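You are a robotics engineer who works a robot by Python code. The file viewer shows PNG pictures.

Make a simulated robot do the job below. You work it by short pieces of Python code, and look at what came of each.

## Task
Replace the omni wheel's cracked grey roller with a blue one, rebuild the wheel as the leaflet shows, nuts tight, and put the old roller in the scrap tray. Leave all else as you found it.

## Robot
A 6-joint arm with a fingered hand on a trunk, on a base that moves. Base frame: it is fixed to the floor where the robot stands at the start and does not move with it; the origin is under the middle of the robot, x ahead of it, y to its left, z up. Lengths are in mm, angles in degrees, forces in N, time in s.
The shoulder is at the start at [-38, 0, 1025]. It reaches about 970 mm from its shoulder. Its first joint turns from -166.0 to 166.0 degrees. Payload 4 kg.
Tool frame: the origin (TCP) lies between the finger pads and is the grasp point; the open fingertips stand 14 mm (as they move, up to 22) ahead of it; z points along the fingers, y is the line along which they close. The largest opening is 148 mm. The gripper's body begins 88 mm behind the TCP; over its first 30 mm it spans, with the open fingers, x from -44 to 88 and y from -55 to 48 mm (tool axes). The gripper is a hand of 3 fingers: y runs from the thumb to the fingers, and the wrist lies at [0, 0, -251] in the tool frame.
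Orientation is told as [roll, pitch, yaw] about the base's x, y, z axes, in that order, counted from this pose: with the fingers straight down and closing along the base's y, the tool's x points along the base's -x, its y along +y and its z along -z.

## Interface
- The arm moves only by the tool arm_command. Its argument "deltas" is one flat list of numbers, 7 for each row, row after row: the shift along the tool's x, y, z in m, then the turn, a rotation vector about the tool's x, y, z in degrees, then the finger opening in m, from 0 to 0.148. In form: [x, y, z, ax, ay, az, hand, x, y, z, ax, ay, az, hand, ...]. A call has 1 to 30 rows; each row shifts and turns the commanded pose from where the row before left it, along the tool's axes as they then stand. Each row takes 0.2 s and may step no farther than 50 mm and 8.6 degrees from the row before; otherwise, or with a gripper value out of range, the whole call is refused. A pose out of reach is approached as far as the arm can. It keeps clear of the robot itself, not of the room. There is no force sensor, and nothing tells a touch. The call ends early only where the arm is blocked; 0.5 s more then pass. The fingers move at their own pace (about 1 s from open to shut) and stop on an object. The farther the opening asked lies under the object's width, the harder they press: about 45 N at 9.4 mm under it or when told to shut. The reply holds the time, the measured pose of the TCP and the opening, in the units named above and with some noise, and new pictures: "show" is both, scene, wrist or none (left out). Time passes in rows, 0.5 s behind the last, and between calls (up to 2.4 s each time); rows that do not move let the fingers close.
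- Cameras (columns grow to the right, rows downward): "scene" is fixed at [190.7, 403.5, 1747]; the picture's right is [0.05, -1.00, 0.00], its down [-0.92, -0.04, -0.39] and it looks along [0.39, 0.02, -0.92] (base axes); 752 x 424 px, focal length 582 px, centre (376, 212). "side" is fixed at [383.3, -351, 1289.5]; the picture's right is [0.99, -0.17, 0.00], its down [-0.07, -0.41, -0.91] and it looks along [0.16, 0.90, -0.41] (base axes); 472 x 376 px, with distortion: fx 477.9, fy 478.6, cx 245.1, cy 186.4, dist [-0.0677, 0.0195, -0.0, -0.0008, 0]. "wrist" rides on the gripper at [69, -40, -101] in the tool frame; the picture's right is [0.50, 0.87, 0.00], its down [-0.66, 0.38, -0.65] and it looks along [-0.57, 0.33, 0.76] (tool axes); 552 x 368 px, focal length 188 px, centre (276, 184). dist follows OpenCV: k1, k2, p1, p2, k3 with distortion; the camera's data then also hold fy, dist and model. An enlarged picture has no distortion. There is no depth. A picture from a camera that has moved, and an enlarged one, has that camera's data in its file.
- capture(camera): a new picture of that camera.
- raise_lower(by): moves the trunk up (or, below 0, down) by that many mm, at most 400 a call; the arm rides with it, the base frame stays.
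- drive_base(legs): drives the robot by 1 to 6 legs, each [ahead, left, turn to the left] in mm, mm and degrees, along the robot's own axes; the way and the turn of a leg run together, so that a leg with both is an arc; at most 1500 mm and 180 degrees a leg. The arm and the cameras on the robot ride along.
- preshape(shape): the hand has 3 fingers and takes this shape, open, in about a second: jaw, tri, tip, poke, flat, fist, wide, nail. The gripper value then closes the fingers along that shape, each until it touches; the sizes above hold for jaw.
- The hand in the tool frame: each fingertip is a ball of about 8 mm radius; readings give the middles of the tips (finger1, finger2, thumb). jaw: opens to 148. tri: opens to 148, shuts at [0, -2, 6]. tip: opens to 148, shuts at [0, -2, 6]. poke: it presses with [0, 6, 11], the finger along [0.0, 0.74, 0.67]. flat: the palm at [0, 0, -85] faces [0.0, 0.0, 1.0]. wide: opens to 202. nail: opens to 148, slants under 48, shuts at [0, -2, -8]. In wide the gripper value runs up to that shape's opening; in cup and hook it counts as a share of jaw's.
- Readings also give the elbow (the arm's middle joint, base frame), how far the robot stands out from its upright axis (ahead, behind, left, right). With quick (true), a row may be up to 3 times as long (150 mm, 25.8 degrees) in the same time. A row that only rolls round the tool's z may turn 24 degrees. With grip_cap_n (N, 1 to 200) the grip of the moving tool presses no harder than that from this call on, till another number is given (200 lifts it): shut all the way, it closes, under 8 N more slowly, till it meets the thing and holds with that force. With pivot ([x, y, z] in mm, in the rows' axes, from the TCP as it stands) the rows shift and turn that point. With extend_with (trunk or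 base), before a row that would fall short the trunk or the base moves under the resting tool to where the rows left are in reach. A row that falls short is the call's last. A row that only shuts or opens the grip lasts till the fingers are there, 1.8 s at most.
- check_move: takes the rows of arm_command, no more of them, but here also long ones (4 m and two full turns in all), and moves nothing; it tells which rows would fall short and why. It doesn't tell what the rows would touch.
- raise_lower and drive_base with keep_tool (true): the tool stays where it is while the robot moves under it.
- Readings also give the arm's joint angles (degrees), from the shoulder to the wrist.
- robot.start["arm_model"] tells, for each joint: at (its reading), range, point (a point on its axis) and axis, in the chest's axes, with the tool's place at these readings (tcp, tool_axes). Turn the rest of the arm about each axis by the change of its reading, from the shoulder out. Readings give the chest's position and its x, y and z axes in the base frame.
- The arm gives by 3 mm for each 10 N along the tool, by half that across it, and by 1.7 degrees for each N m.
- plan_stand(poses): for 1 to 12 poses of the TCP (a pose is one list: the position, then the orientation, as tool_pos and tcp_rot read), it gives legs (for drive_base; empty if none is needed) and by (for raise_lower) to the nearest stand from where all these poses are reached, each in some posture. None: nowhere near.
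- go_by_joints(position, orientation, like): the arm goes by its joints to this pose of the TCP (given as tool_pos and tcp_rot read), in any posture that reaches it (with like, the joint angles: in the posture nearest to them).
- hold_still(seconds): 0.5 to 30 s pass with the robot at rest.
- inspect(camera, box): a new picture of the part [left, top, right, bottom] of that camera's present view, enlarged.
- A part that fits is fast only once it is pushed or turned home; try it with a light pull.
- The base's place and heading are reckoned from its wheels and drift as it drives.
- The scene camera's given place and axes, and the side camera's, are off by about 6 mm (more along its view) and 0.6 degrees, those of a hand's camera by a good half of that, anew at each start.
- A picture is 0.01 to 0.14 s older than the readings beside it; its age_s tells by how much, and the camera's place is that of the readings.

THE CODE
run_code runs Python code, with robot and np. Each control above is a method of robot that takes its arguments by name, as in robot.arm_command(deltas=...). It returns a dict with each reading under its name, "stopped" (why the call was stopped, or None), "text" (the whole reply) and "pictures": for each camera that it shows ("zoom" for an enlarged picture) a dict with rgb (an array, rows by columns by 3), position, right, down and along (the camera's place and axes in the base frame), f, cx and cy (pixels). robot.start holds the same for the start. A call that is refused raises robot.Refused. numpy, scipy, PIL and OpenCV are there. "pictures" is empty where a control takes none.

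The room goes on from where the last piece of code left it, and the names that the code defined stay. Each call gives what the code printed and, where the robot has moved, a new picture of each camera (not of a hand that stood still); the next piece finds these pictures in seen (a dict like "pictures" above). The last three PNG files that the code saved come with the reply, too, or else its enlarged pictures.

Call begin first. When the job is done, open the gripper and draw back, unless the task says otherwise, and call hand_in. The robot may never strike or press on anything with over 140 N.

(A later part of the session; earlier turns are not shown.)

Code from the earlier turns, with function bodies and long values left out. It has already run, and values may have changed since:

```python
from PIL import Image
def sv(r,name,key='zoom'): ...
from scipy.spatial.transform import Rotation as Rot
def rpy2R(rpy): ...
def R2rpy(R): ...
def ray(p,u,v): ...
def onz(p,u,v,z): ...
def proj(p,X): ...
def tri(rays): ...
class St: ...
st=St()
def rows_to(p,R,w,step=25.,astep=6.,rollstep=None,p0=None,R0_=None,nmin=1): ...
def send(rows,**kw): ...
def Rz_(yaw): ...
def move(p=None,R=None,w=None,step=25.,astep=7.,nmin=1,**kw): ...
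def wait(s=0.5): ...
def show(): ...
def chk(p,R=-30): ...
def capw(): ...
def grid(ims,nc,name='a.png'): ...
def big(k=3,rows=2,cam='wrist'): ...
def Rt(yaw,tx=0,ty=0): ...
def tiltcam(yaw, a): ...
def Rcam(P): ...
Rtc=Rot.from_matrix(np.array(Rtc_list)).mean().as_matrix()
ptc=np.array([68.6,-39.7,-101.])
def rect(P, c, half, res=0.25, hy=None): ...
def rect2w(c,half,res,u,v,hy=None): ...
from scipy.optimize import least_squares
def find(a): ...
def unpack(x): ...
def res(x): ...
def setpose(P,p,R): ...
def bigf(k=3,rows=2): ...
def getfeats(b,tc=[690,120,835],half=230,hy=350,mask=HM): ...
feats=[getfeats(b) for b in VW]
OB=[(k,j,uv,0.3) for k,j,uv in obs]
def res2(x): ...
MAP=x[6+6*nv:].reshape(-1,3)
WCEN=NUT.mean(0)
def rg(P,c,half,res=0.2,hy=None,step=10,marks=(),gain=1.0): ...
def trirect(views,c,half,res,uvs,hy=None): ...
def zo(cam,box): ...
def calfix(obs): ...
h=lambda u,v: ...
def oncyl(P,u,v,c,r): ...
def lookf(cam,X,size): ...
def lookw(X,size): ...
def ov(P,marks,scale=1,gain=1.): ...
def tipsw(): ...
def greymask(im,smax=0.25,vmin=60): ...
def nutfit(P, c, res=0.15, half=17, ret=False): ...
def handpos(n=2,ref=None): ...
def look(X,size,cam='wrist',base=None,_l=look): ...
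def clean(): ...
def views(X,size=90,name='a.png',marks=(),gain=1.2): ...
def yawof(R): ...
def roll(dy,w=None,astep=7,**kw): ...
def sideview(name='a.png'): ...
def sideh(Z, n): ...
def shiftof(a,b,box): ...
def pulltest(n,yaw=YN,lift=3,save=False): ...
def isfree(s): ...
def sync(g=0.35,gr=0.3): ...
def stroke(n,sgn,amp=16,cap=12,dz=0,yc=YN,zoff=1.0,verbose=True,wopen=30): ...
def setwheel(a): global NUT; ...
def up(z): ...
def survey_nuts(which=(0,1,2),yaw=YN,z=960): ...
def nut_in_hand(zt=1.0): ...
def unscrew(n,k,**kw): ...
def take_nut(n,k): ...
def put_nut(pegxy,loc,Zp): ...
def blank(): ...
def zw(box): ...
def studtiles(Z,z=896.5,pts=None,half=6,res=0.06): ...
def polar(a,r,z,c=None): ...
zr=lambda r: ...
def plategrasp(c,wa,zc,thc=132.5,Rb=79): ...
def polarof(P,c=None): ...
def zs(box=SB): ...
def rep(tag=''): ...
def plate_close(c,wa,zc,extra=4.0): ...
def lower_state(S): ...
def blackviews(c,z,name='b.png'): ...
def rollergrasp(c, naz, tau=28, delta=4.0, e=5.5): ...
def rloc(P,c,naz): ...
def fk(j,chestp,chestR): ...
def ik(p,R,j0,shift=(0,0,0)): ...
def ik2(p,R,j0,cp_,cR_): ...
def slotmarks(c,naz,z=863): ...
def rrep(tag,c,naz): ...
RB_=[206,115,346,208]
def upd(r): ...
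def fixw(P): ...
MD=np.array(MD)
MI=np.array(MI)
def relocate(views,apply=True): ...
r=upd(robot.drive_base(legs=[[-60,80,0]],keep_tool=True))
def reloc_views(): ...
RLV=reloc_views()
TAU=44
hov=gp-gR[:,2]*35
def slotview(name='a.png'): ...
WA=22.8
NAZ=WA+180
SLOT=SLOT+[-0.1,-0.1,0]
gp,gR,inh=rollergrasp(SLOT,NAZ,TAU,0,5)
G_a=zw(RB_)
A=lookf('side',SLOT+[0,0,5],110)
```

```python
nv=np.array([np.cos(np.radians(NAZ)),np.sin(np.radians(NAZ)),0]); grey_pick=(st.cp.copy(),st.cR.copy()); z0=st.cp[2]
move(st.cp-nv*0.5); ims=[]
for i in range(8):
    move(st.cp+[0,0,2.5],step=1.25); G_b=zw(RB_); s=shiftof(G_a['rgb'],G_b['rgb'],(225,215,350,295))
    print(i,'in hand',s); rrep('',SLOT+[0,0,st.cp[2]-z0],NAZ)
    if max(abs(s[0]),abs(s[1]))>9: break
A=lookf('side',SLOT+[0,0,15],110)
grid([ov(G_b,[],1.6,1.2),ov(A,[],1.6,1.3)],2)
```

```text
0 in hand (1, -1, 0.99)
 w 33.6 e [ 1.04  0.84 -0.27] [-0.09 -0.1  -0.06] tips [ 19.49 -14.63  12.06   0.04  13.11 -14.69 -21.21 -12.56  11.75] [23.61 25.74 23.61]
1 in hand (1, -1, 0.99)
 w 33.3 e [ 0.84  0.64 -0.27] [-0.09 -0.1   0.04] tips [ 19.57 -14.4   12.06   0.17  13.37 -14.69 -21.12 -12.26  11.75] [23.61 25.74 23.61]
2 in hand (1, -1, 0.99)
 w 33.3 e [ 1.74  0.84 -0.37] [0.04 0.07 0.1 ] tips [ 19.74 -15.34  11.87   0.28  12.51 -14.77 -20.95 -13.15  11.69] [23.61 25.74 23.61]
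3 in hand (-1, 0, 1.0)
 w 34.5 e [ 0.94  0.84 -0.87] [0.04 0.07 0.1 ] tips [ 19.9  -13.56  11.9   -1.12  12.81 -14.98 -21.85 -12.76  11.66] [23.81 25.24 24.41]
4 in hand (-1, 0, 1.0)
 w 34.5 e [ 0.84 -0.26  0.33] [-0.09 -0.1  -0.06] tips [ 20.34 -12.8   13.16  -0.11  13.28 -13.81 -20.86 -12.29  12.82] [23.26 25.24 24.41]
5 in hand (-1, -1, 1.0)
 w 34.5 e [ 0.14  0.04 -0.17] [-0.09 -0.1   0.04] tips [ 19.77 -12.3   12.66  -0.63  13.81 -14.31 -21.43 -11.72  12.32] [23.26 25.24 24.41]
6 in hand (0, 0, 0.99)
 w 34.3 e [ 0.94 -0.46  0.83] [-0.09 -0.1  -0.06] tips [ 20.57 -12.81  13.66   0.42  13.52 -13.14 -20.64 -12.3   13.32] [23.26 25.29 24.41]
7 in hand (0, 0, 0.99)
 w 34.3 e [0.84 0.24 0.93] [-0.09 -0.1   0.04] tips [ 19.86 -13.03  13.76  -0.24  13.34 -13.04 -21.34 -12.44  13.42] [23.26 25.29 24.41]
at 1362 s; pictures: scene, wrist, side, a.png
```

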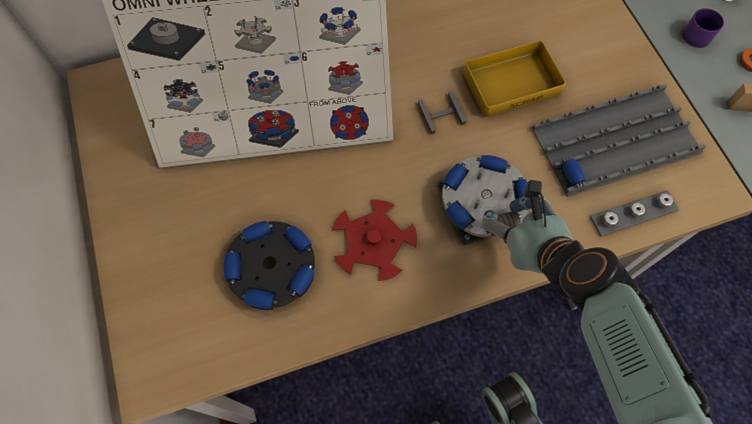

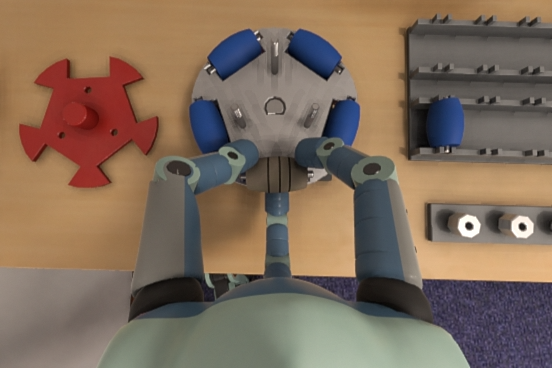

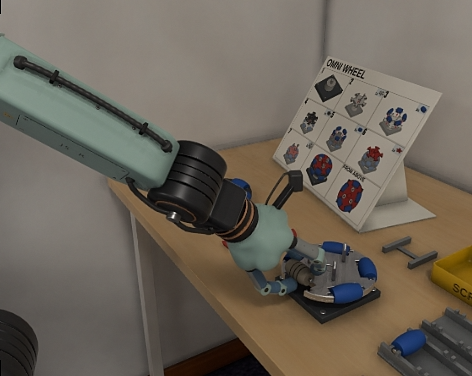

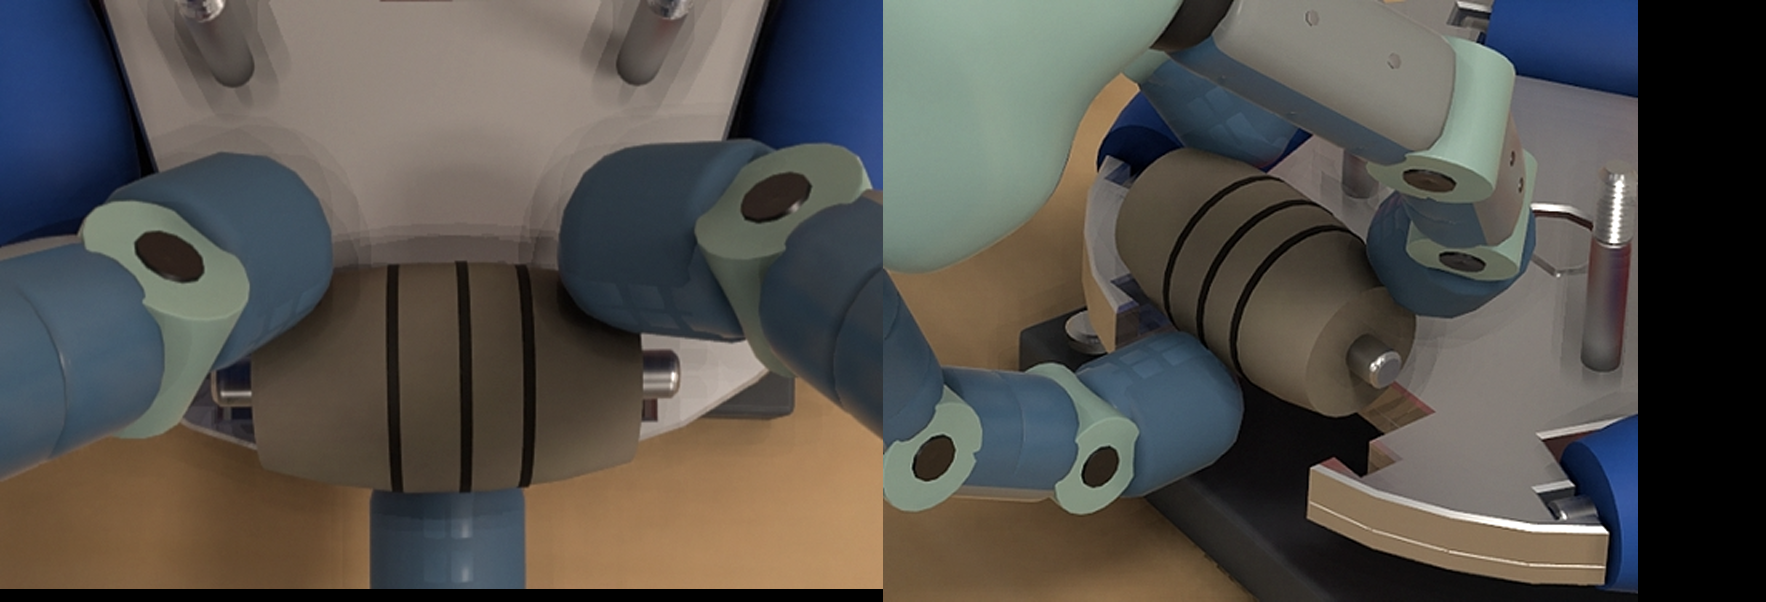

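```python
def intool(Z,uv,zt=6.0):
    o,d=ray(Z,*uv); o=Z['hR'].T@(o-Z['hp']); d=Z['hR'].T@d; return o+d*(zt-o[2])/d[2]
eR=intool(G_b,np.array([680,375])/1.6); eL=intool(G_b,np.array([217,386])/1.6); print(eL,eR,(eL+eR)/2,np.linalg.norm(eR-eL),inh,np.degrees(np.arctan2(*(eR-eL)[1::-1])))
RDIR=np.array([np.cos(np.radians(-69.1)),np.sin(np.radians(-69.1)),0]); RAZ=290.9
def rackslot(k): return np.array([675.07,80.6,841.3])+RDIR*45*(k-1)
def place_pose(c,naz,tau,eL,eR):
    # tool pose that puts the held roller (axle ends eL,eR in the tool frame) at centre c, level, square to naz
    _,R,_=rollergrasp(c,naz,tau,0,5); n=np.array([np.cos(np.radians(naz)),np.sin(np.radians(naz)),0]); v=np.array([-n[1],n[0],0])
    ax=R@(eR-eL); ax/=np.linalg.norm(ax); ax*=np.sign(ax@v); rv=np.cross(ax,v); R=Rot.from_rotvec(rv).as_matrix()@R
    return c-R@((eL+eR)/2),R
pp,pR=place_pose(rackslot(3),RAZ,16,eL,eR); print(pp,R2rpy(pR),chk(pp+[0,0,40],pR))
move(st.cp+[0,0,70],step=8); print(shiftof(G_a['rgb'],zw(RB_)['rgb'],(225,215,350,295)))
move([600,130,960],rollergrasp(SLOT,240,20)[1],step=12,astep=4); move(pp+[0,0,90],pR,step=12,astep=4); move(pp+[0,0,22],step=8); wait(.5); sync(); show()
G_c=zw(RB_); print(shiftof(G_a['rgb'],G_c['rgb'],(225,215,350,295)))
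def postmarks(k):
    c=rackslot(k); v=np.array([-RDIR[1],RDIR[0],0]); return [c+v*s*25.75+RDIR*t*6+[0,0,2.6] for s in(-1,1) for t in(-1,1)]
Z=lookw(rackslot(3),170); Image.fromarray(ov(Z,postmarks(2)+postmarks(3)+postmarks(4),2.2,1.3)).save('a.png')
```

```text
[-19.63 -20.84   6.  ] [ 9.56 26.98  6.  ] [-5.04  3.07  6.  ] 56.02105808601017 [-4.33  2.5   6.  ] 58.600359552880555
[705.75   0.27 848.69] [  -8.5    13.61 -101.52] every row is in reach
(-2, -6, 0.98)
t 1373.5 p [705.39   1.03 869.12] rpy [-8.1, 13.6, -101.5] err [-0.23  0.49 -1.03] [-0.06 -0.26 -0.1 ] w 34.8 j [54.6, 29.6, 0.0, 61.9, 23.3, 91.3, -12.5]
(0, -23, 0.82)
at 1373 s; pictures: scene, wrist, side, a.png
```

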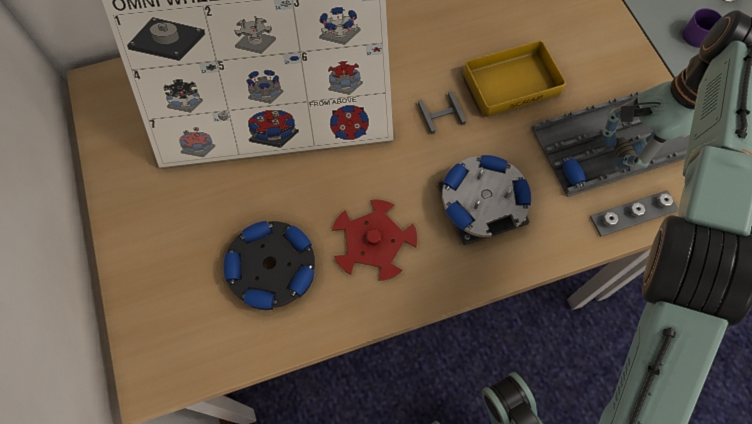

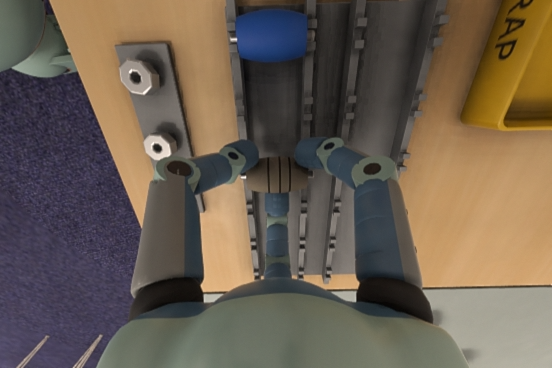

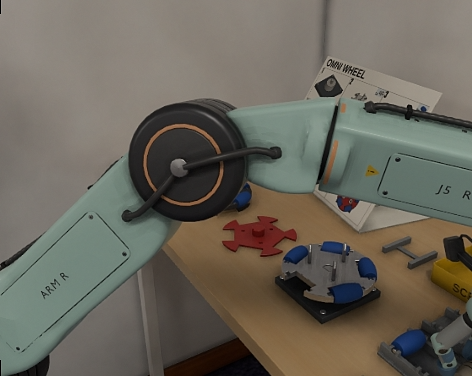

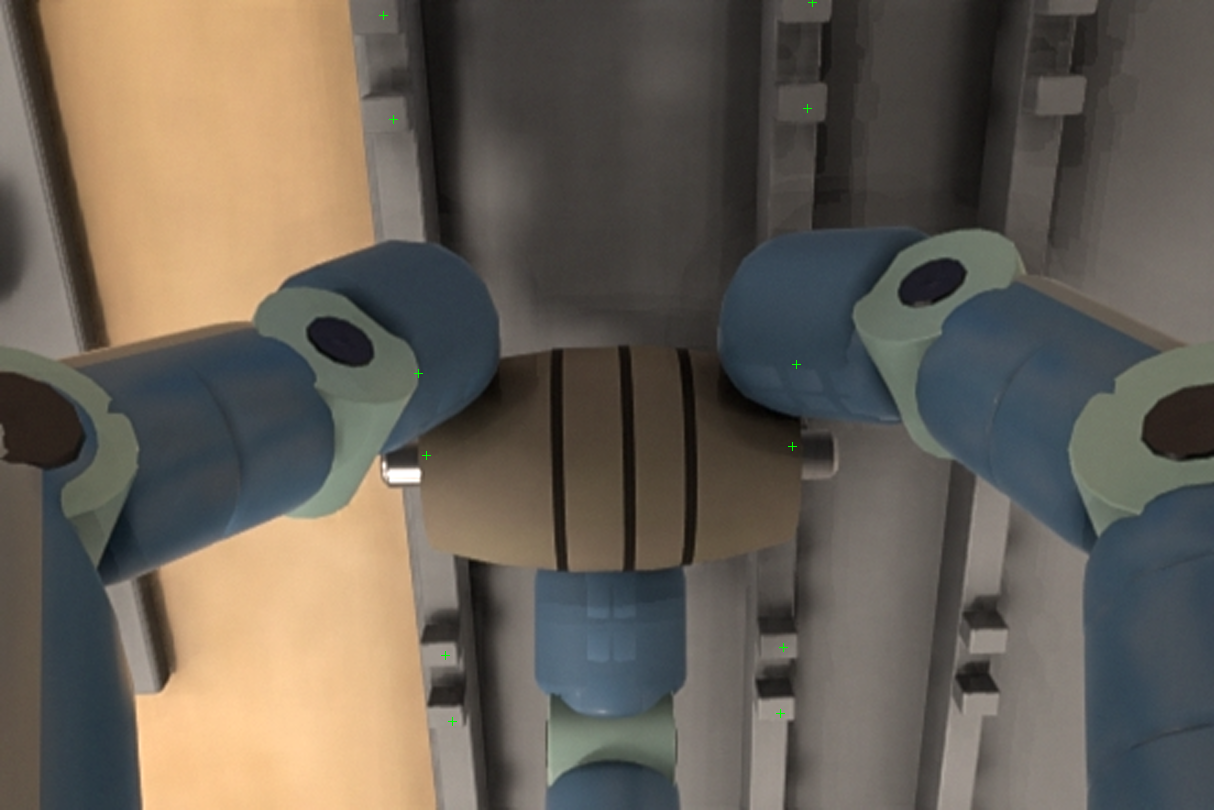

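```python
eR2=intool(Z,np.array([837,454])/2.2); eL2=intool(Z,np.array([383,467])/2.2); print(eL2,eR2,(eL2+eR2)/2,np.linalg.norm(eR2-eL2))
vv=np.array([-RDIR[1],RDIR[0],0]); corr=-0.8*vv-0.7*RDIR-(Z['hp']-st.cp)*[1,1,0]; print(corr)
pp,pR=place_pose(rackslot(3)+corr,RAZ,16,eL2,eR2)
ims=[]
for dz in (12,7,4,1.5):
    move(pp+[0,0,dz],pR,step=2); wait(.5); G_d=zw(RB_); rrep(dz,rackslot(3),RAZ); print('   ',shiftof(G_c['rgb'],G_d['rgb'],(225,150,350,320))); ims.append(ov(G_d,postmarks(3),1.3,1.3))
grid(ims,2)
```

```text
[-19.8  -20.98   6.  ] [ 9.77 26.8   6.  ] [-5.02  2.91  6.  ] 56.19739966822488
[-1.16  0.46  0.  ]
12 w 34.6 e [ 1.61 -0.07  0.05] [-0.13  0.14  0.34] tips [ 20.73 -16.27  17.17  -0.38  18.16   5.89 -20.41 -17.14  18.35] [22.88 25.16 24.41]
    (-1, 0, 0.86)
7 w 34.6 e [ 1.11 -0.07  1.75] [-0.13  0.14  0.34] tips [ 20.27 -16.45  13.87  -0.85  17.98   2.59 -20.88 -17.32  15.05] [22.88 25.16 24.41]
    (-1, 0, 0.83)
4 w 34.9 e [ 1.01 -0.37  1.35] [-0.13  0.14  0.44] tips [ 20.69 -17.39  11.     0.65  19.19   0.57 -21.1  -17.04  11.65] [24.07 25.69 24.41]
    (0, 0, 0.81)
1.5 w 34.9 e [ 0.41 -0.07  0.95] [-0.13  0.14  0.34] tips [ 20.26 -17.84   8.1    0.16  18.69  -2.33 -21.53 -17.57   8.75] [24.07 25.69 24.41]
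    (0, 0, 0.78)
at 1379 s; pictures: scene, wrist, side, a.png
```

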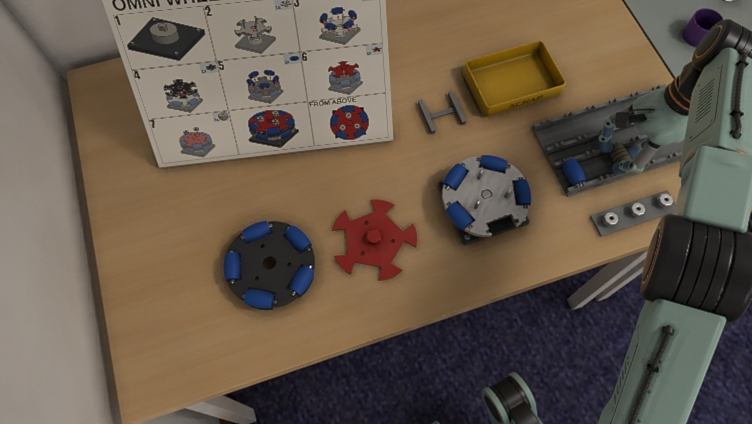

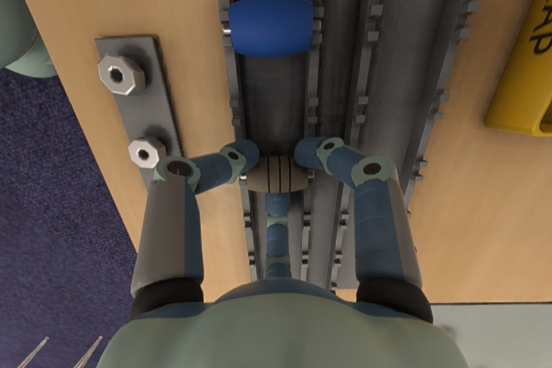

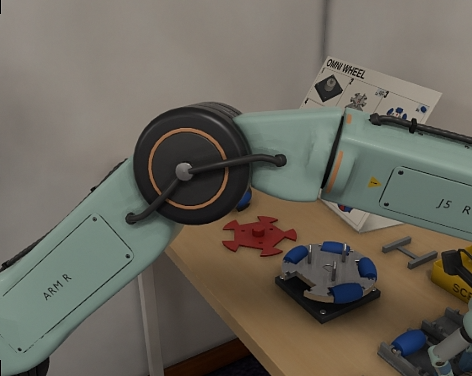

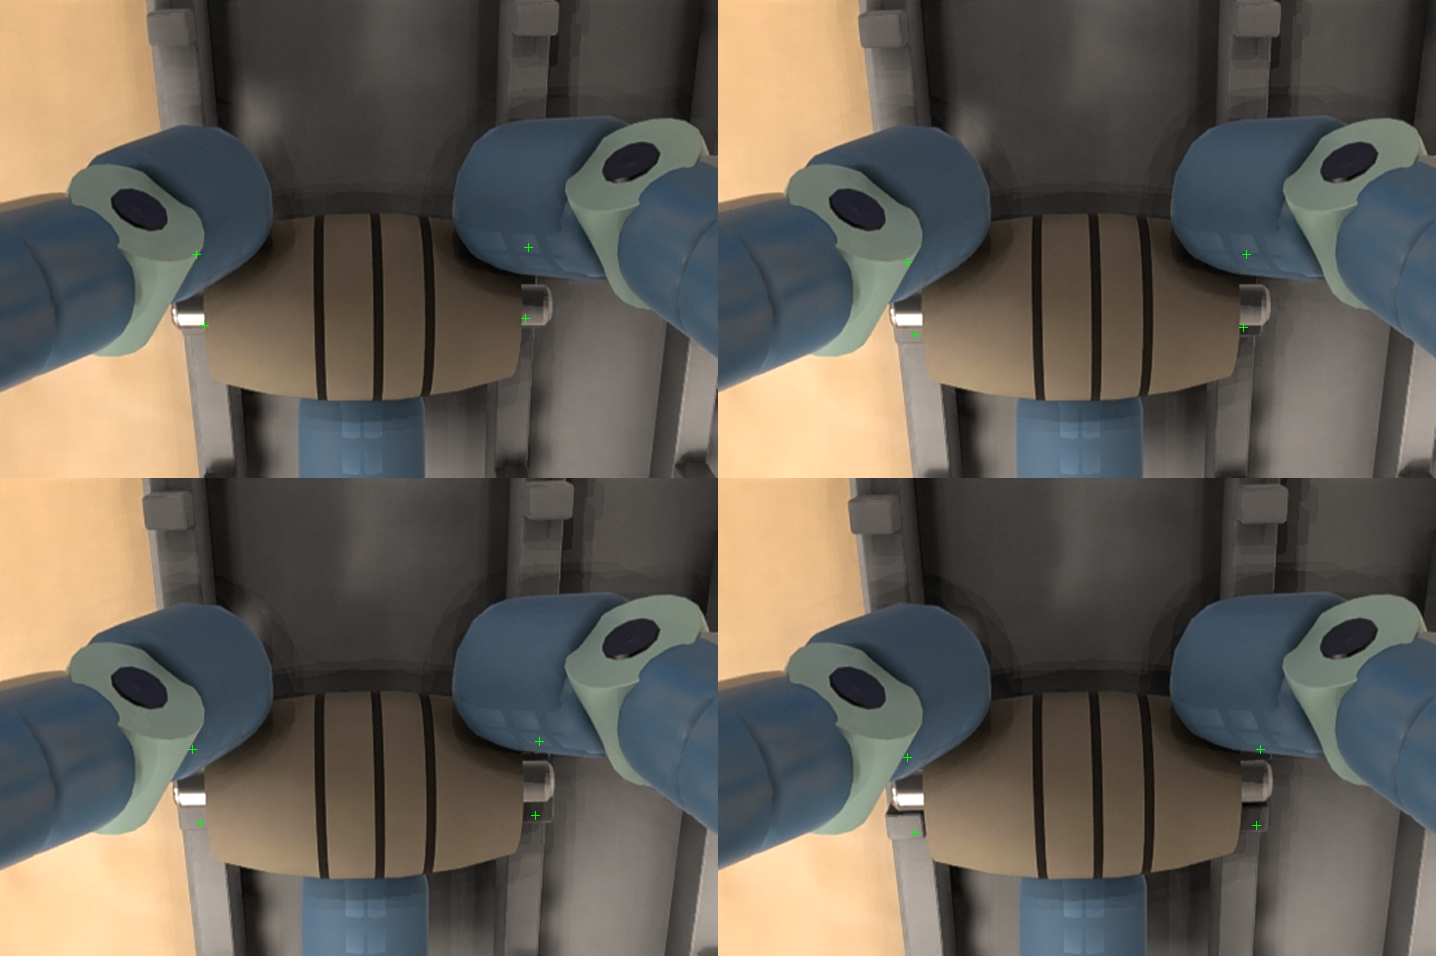

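```python
move(pp+[0,0,0.3],pR,step=1); move(w=46); wait(.7); rrep('open',rackslot(3),RAZ); move(st.cp-st.cR[:,2]*30,step=5); wait(.5); sync()
Zg=lookw(rackslot(3),110)
bp,bR,_=rollergrasp(rackslot(1),RAZ,17,1.5,5.3)
move(st.cp+[0,0,15]); move(bp-bR[:,2]*45,bR,w=47); wait(1); sync(); move(bp-bR[:,2]*28,step=8); wait(.5); sync(); show()
Zb=lookw(rackslot(1),110); c1=rackslot(1)
grid([ov(Zg,postmarks(3),1.4,1.3),rg(Zb,c1,36,0.1,step=5,marks=[c1+vv*s*28 for s in(-1,1)]+[c1+vv*s*22+RDIR*t*10.5 for s in(-1,1) for t in(-1,1)]+[c1+RDIR*t*13.3 for t in(-1,1)],gain=1.4)],2)
```

```text
open w 47.2 e [ 1.01 -0.37  1.45] [-0.13  0.14  0.44] tips [ 26.8  -20.03   8.02  -1.5   24.13  -4.85 -26.12 -20.87   8.75] [30.71 30.97 30.7 ]
t 1388.2 p [677.77  75.56 877.22] rpy [-8.5, 14.5, -99.9] err [ 0.53 -0.05  0.27] [-0.1  -0.07  0.1 ] w 48.4 j [48.5, 20.8, 0.0, 74.1, 24.1, 86.4, -9.8]
at 1388 s; pictures: scene, wrist, side, a.png
```

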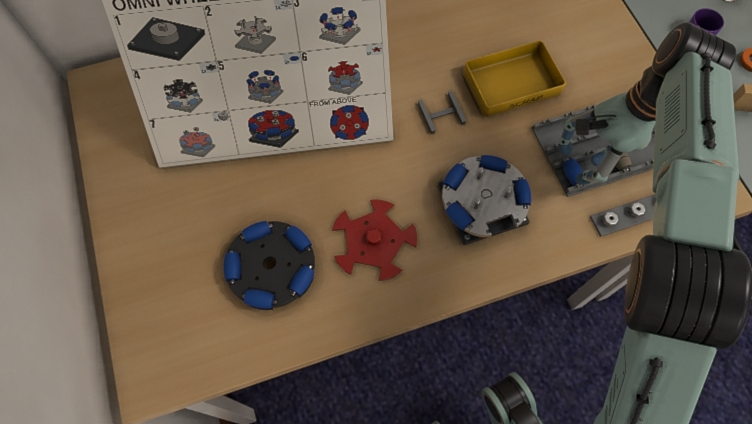

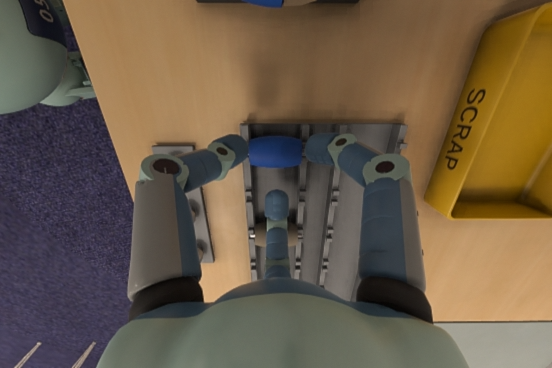

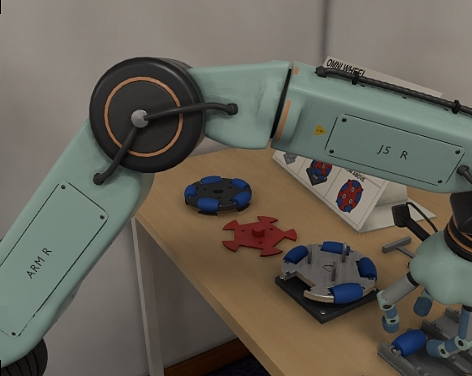

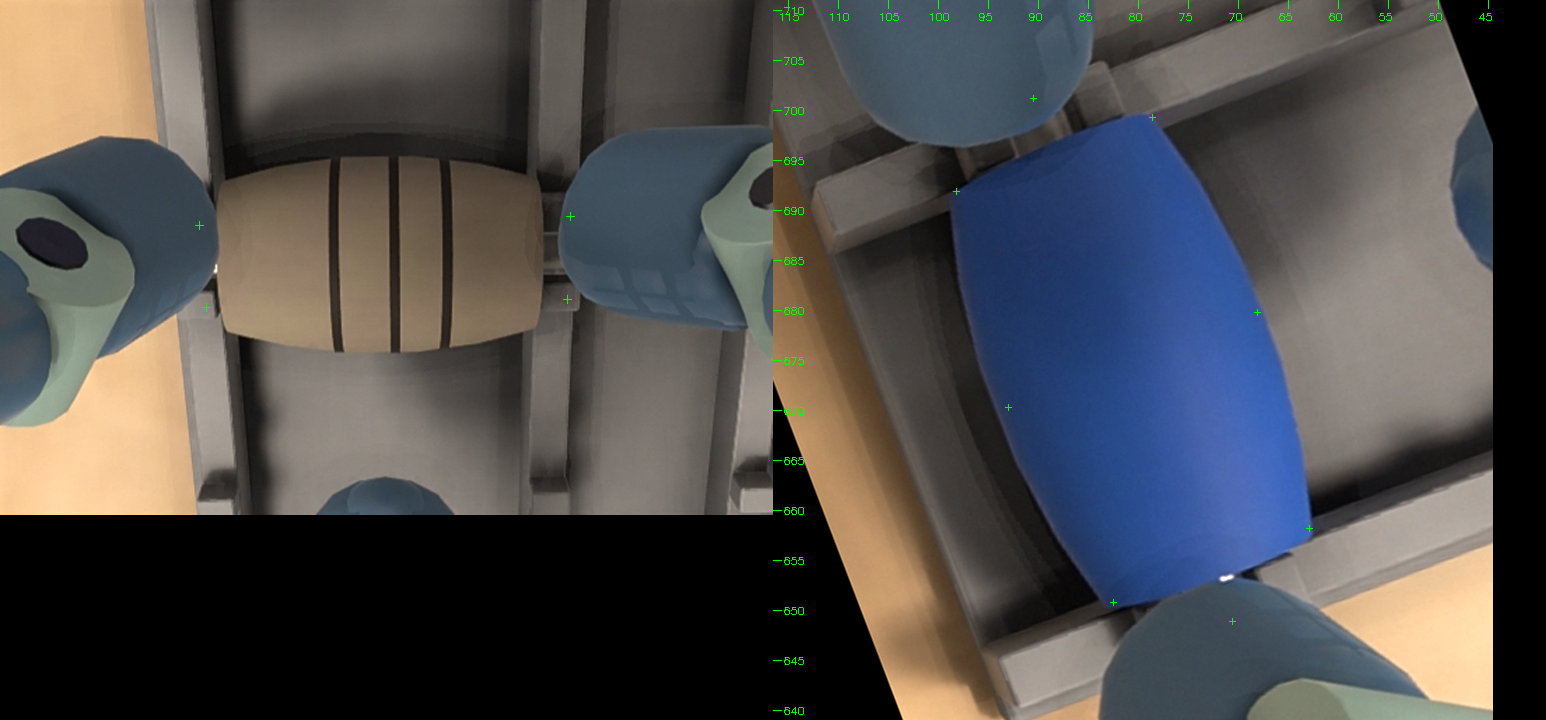

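```python
bp=bp-0.3*vv-0.3*RDIR
move(bp-bR[:,2]*8,step=6); sync(.4); move(bp,bR,step=2.5); wait(.5); rrep('at',c1,RAZ)
for cap in (1,3,5):
    move(w=0,grip_cap_n=cap); wait(.7); rrep(cap,c1,RAZ)
B_a=zw(RB_); z0=st.cp[2]
for i in range(4):
    move(st.cp+[0,0,3],step=1.5); B_b=zw(RB_); rrep(i,c1+[0,0,st.cp[2]-z0],RAZ)
A=lookf('side',c1+[0,0,15],110)
grid([ov(B_a,[],1.2,1.3),ov(B_b,[],1.2,1.3),ov(A,[],1.2,1.3)],3)
```

```text
at w 48.4 e [ 0.13 -0.39 -0.01] [-0.2  -0.15  0.21] tips [ 27.31 -18.8    7.7   -0.99  25.24  -5.67 -26.92 -18.92   8.25] [31.47 30.97 30.7 ]
1 w 34.6 e [ 0.13 -0.49  0.19] [-0.2  -0.15  0.21] tips [ 21.83 -16.9    6.73  -1.09  19.38  -4.72 -22.85 -16.5    6.81] [25.71 25.05 25.8 ]
3 w 34.6 e [ 0.13 -0.49 -0.01] [-0.2  -0.15  0.21] tips [ 21.18 -16.33   7.3    0.01  20.05  -3.66 -20.66 -15.63   6.77] [24.99 25.33 23.5 ]
5 w 34.0 e [ 0.13 -0.39 -0.01] [-0.2  -0.15  0.21] tips [ 20.37 -16.47   7.63  -0.4   18.96  -4.09 -21.92 -15.49   7.32] [24.34 24.5  24.61]
0 w 34.3 e [ 0.43 -0.59  0.19] [-0.2  -0.15  0.21] tips [ 20.58 -16.18   7.83  -0.19  19.26  -3.89 -21.71 -15.19   7.52] [24.34 24.5  24.61]
1 w 33.7 e [ 0.63  0.   -1.21] [-0.2  -0.15  0.21] tips [ 20.75 -15.01   5.61   0.21  18.77  -5.29 -21.31 -15.68   6.12] [23.22 24.5  24.61]
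2 w 33.3 e [ 0.93 -0.1  -0.71] [-0.2  -0.15  0.21] tips [ 20.99 -14.81   6.11   0.46  18.97  -4.79 -21.07 -15.48   6.62] [23.22 24.5  24.61]
3 w 33.3 e [0.23 0.41 0.09] [-0.2  -0.15  0.21] tips [ 20.52 -15.52   6.91  -0.02  18.25  -3.99 -21.54 -16.2    7.42] [23.22 24.5  24.61]
at 1398 s; pictures: scene, wrist, side, a.png
```

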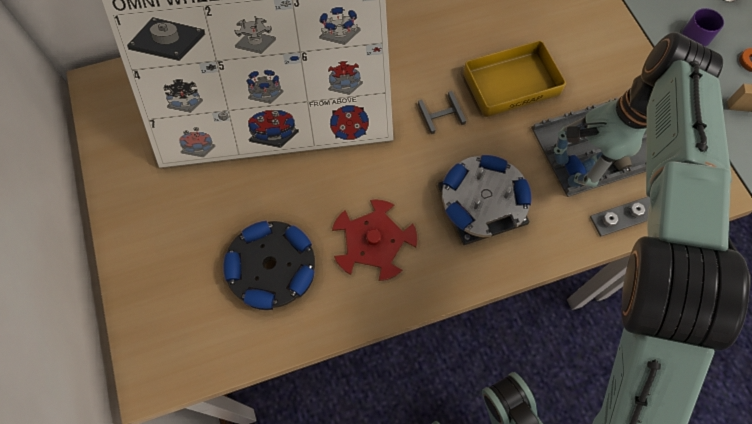

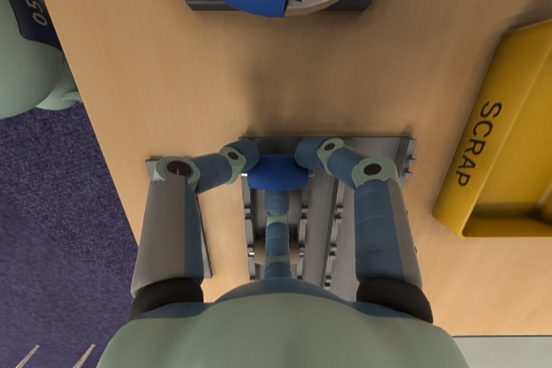

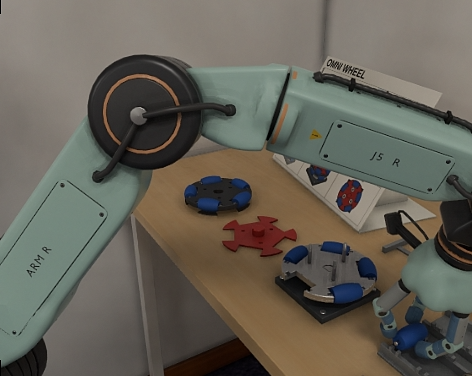

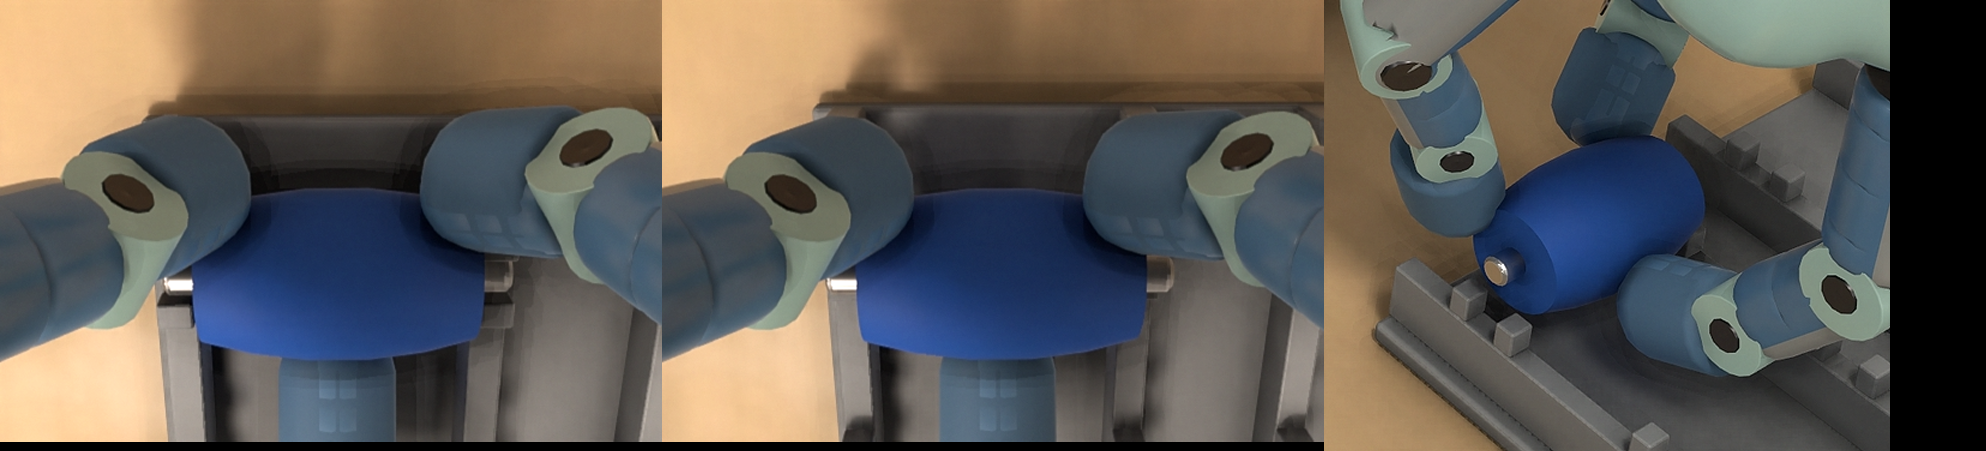

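```python
eR=intool(B_b,np.array([1174-662,274])/1.2,7.5); eL=intool(B_b,np.array([826-662,281])/1.2,7.5); print(eL,eR,(eL+eR)/2,np.linalg.norm(eR-eL))
TAU=42; pp,pR=place_pose(SLOT,NAZ,TAU,eL,eR); nv=np.array([np.cos(np.radians(NAZ)),np.sin(np.radians(NAZ)),0]); hov=pp+nv*38+[0,0,30]
print(chk(hov,pR),chk(hov+[0,0,50],pR))
move(st.cp+[0,0,90],step=8); move([600,130,960],rollergrasp(SLOT,240,20)[1],step=12,astep=4); move(hov+[0,0,50],pR,step=12,astep=4); move(hov,step=8); wait(.7); sync(); show()
B_c=zw(RB_); Z=lookw(SLOT,110); A=lookf('side',SLOT+nv*20+[0,0,10],130)
grid([rg(Z,[SLOT[0],SLOT[1],863],36,0.1,step=5,marks=slotmarks(SLOT,NAZ),gain=1.2),ov(A,[],1.6,1.3)],2,'a.png'); Image.fromarray(ov(B_c,[],2,1.3)).save('b.png')
```

```text
[-19.1  -21.06   7.5 ] [10.09 27.27  7.5 ] [-4.5  3.1  7.5] 56.46692666900136
every row is in reach every row is in reach
t 1409.4 p [524.21 197.13 898.82] rpy [-25.0, 34.7, 164.0] err [-0.26 -0.75  0.19] [0.07 0.16 0.18] w 34.4 j [33.6, -31.2, 0.0, 139.9, 49.8, 27.3, 63.2]
at 1409 s; pictures: scene, wrist, side, a.png, b.png
```

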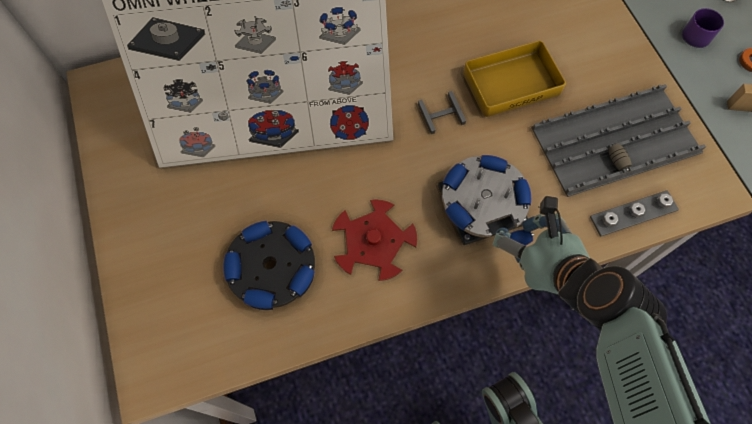

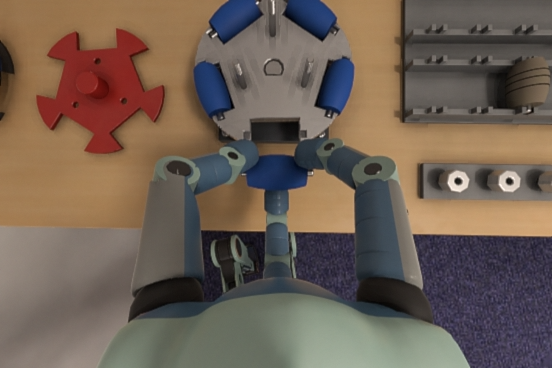

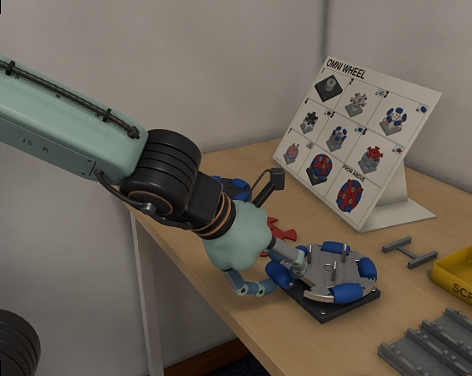

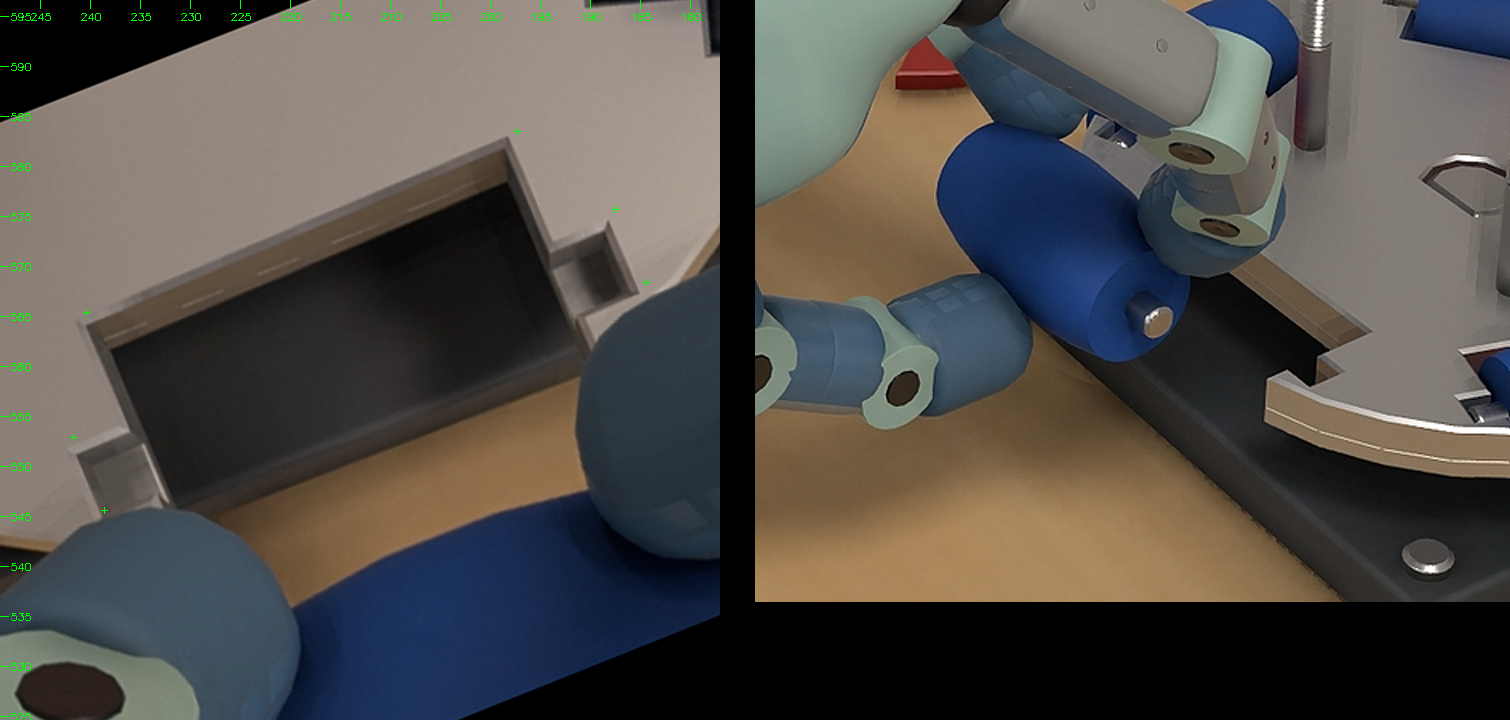

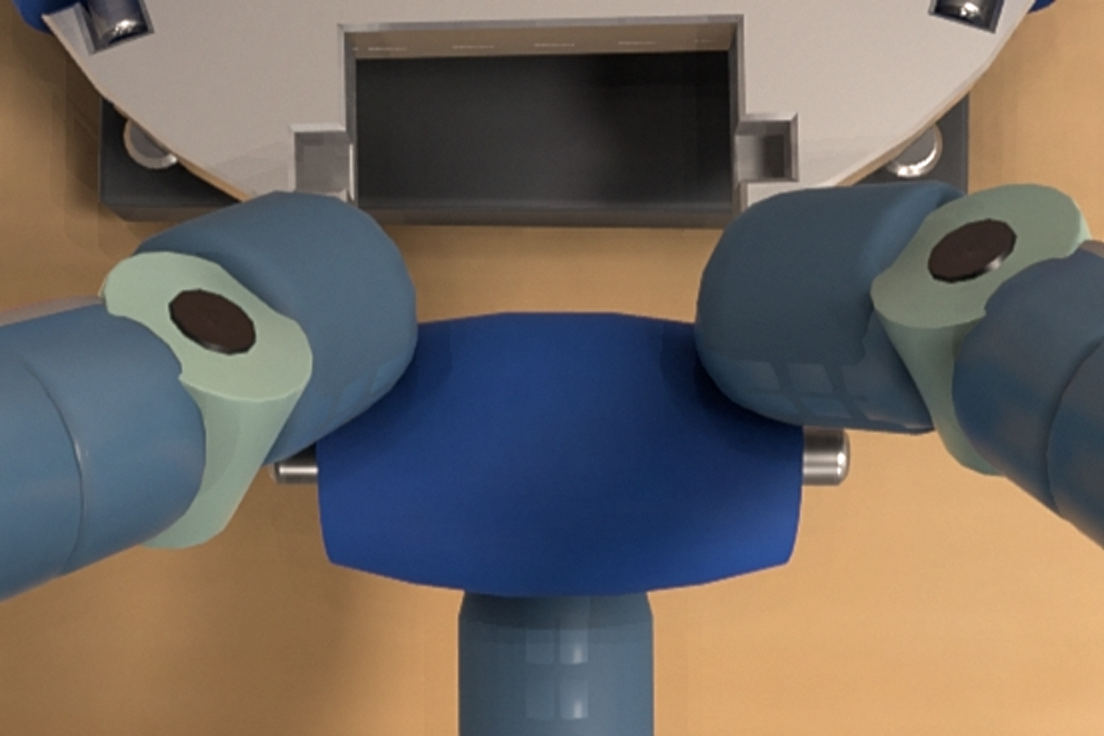

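```python
X,e=tri([ray(B_c,848/2,456.5/2),ray(A,(1157-755)/1.6,322/1.6)]); print('tip in hand',B_c['hR'].T@(X-B_c['hp']),e)
eR=intool(B_c,np.array([850,456.5])/2,7.5); eL=intool(B_c,np.array([272,456.5])/2,7.5); print(eL,eR,np.linalg.norm(eR-eL))
NAZ=203.0; nv=np.array([np.cos(np.radians(NAZ)),np.sin(np.radians(NAZ)),0]); av=np.array([-nv[1],nv[0],0])
tgt=SLOT+[-1.05,0.65,0]-(Z['hp']-st.cp)*[1,1,0]; print(tgt)
pp,pR=place_pose(tgt,NAZ,TAU,eL,eR); pR=Rot.from_rotvec([0,0,-0.15],degrees=True).as_matrix()@pR
move(pp+[0,0,30],pR,step=6); move(pp+[0,0,18],step=3); wait(.7); show()
def seatview(name='a.png'):
    Zw=zw(RB_); A=lookf('side',tgt+av*15+[0,0,8],75); grid([ov(Zw,slotmarks(tgt,NAZ),1.7,1.3),ov(A,[],1.7,1.3)],2,name); return Zw,A
Zw,A=seatview()
```

```text
tip in hand [ 9.58 27.36  8.48] [np.float64(0.22296953391840826), np.float64(0.22296953391831004)]
[-17.82 -21.75   7.5 ] [ 9.95 26.98  7.5 ] 56.08077719596399
[559.68 214.15 859.3 ]
t 1413.0 p [558.93 212.59 886.72] rpy [-24.4, 35.5, 165.2] err [ 0.77 -1.26  0.69] [ 0.3  -0.03 -0.01] w 34.4 j [29.2, -24.3, 0.0, 136.7, 52.9, 21.7, 60.3]
at 1413 s; pictures: scene, wrist, side, a.png
```

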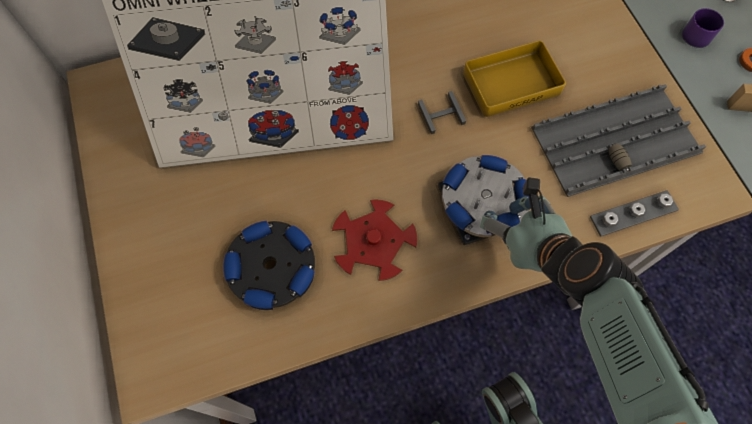

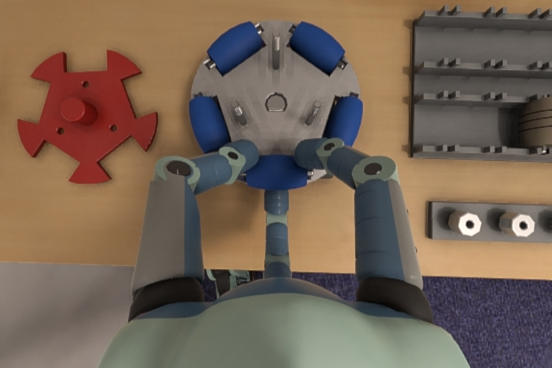

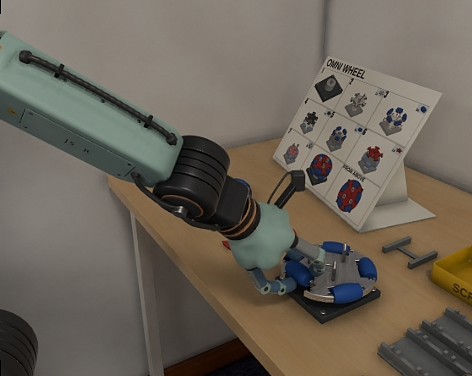

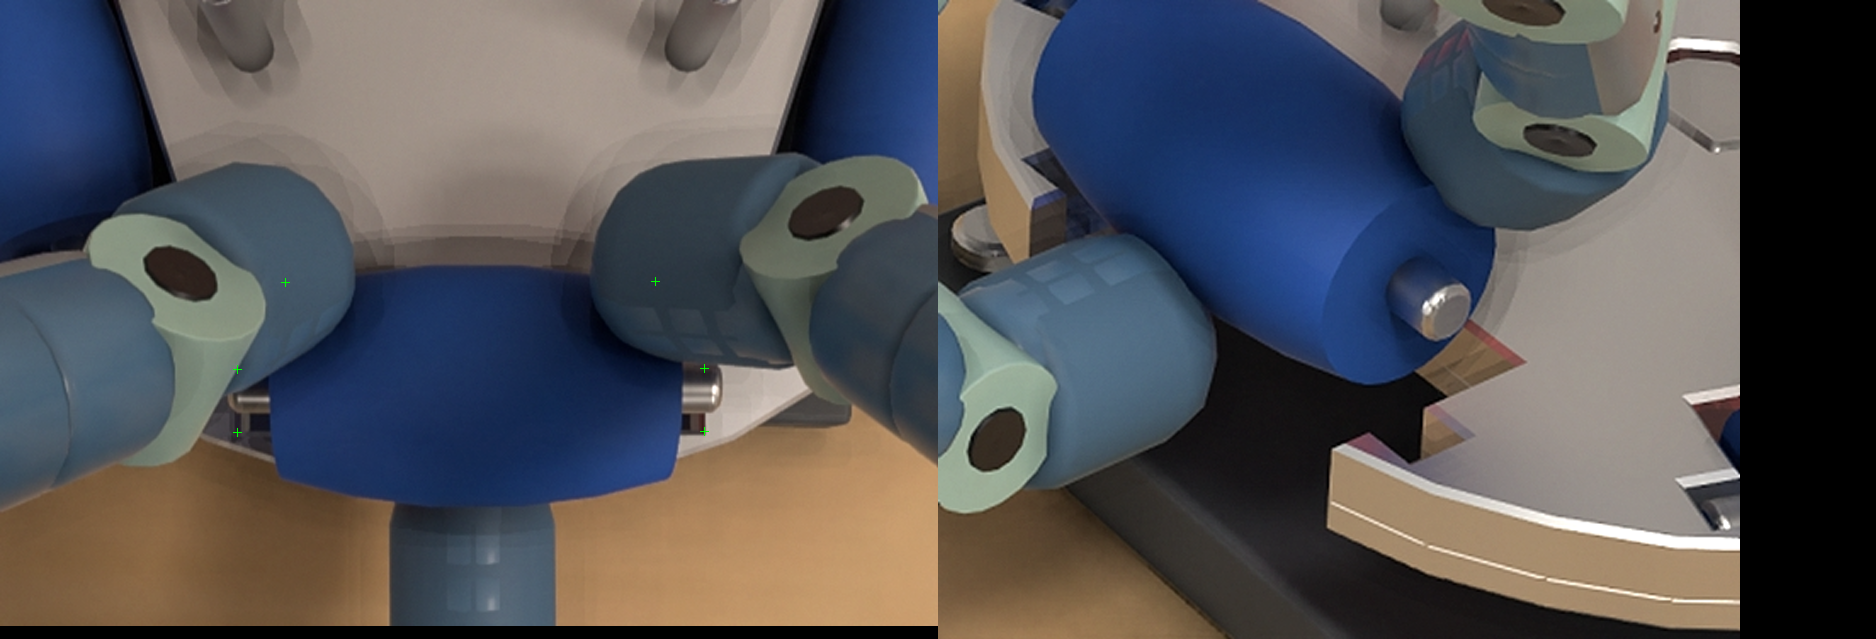

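```python
def offs(Zw,sl,sr,sc=1.7):
    L=onz(Zw,*np.array(sl)/sc,863); Rr=onz(Zw,*np.array(sr)/sc,863); sc_=(L+Rr)/2-nv*4
    rl=Zw['hp']+Zw['hR']@eL; rr=Zw['hp']+Zw['hR']@eR; rc=(rl+rr)/2
    print('slot len',np.linalg.norm(Rr-L),'dir',np.degrees(np.arctan2(*(Rr-L)[1::-1])),'roller dir',np.degrees(np.arctan2(*(rr-rl)[1::-1])),'dz ends',(rr-rl)[2],'roller-slot (a,n,z)',(rc-sc_)@av,(rc-sc_)@nv,rc[2]-859.3); return (rc-sc_)*[1,1,0]
d=offs(Zw,(240,434),(706,435))
move(st.cp-d); ims=[]
for dz in (12,8):
    move([st.cp[0],st.cp[1],pp[2]+dz],step=2); wait(.5); rrep(dz,tgt+[0,0,dz],NAZ)
Zw,A=seatview()
```

```text
slot len 58.60667746444996 dir -67.29246941570548 roller dir -67.13434941120055 dz ends -0.35612236227723315 roller-slot (a,n,z) 0.4129086050946819 -0.6109877053935889 18.497247267572902
12 w 32.7 e [0.9  0.29 0.79] [0.33 0.06 0.09] tips [ 19.51 -10.57  14.1   -0.86  15.38 -11.11 -21.19 -10.7   13.47] [23.38 24.36 23.5 ]
8 w 32.6 e [ 1.1   0.29 -0.61] [ 0.3  -0.03 -0.11] tips [ 19.63 -10.68  12.74  -0.81  15.17 -12.53 -21.07 -10.95  12.06] [23.38 24.36 23.5 ]
at 1416 s; pictures: scene, wrist, side, a.png
```

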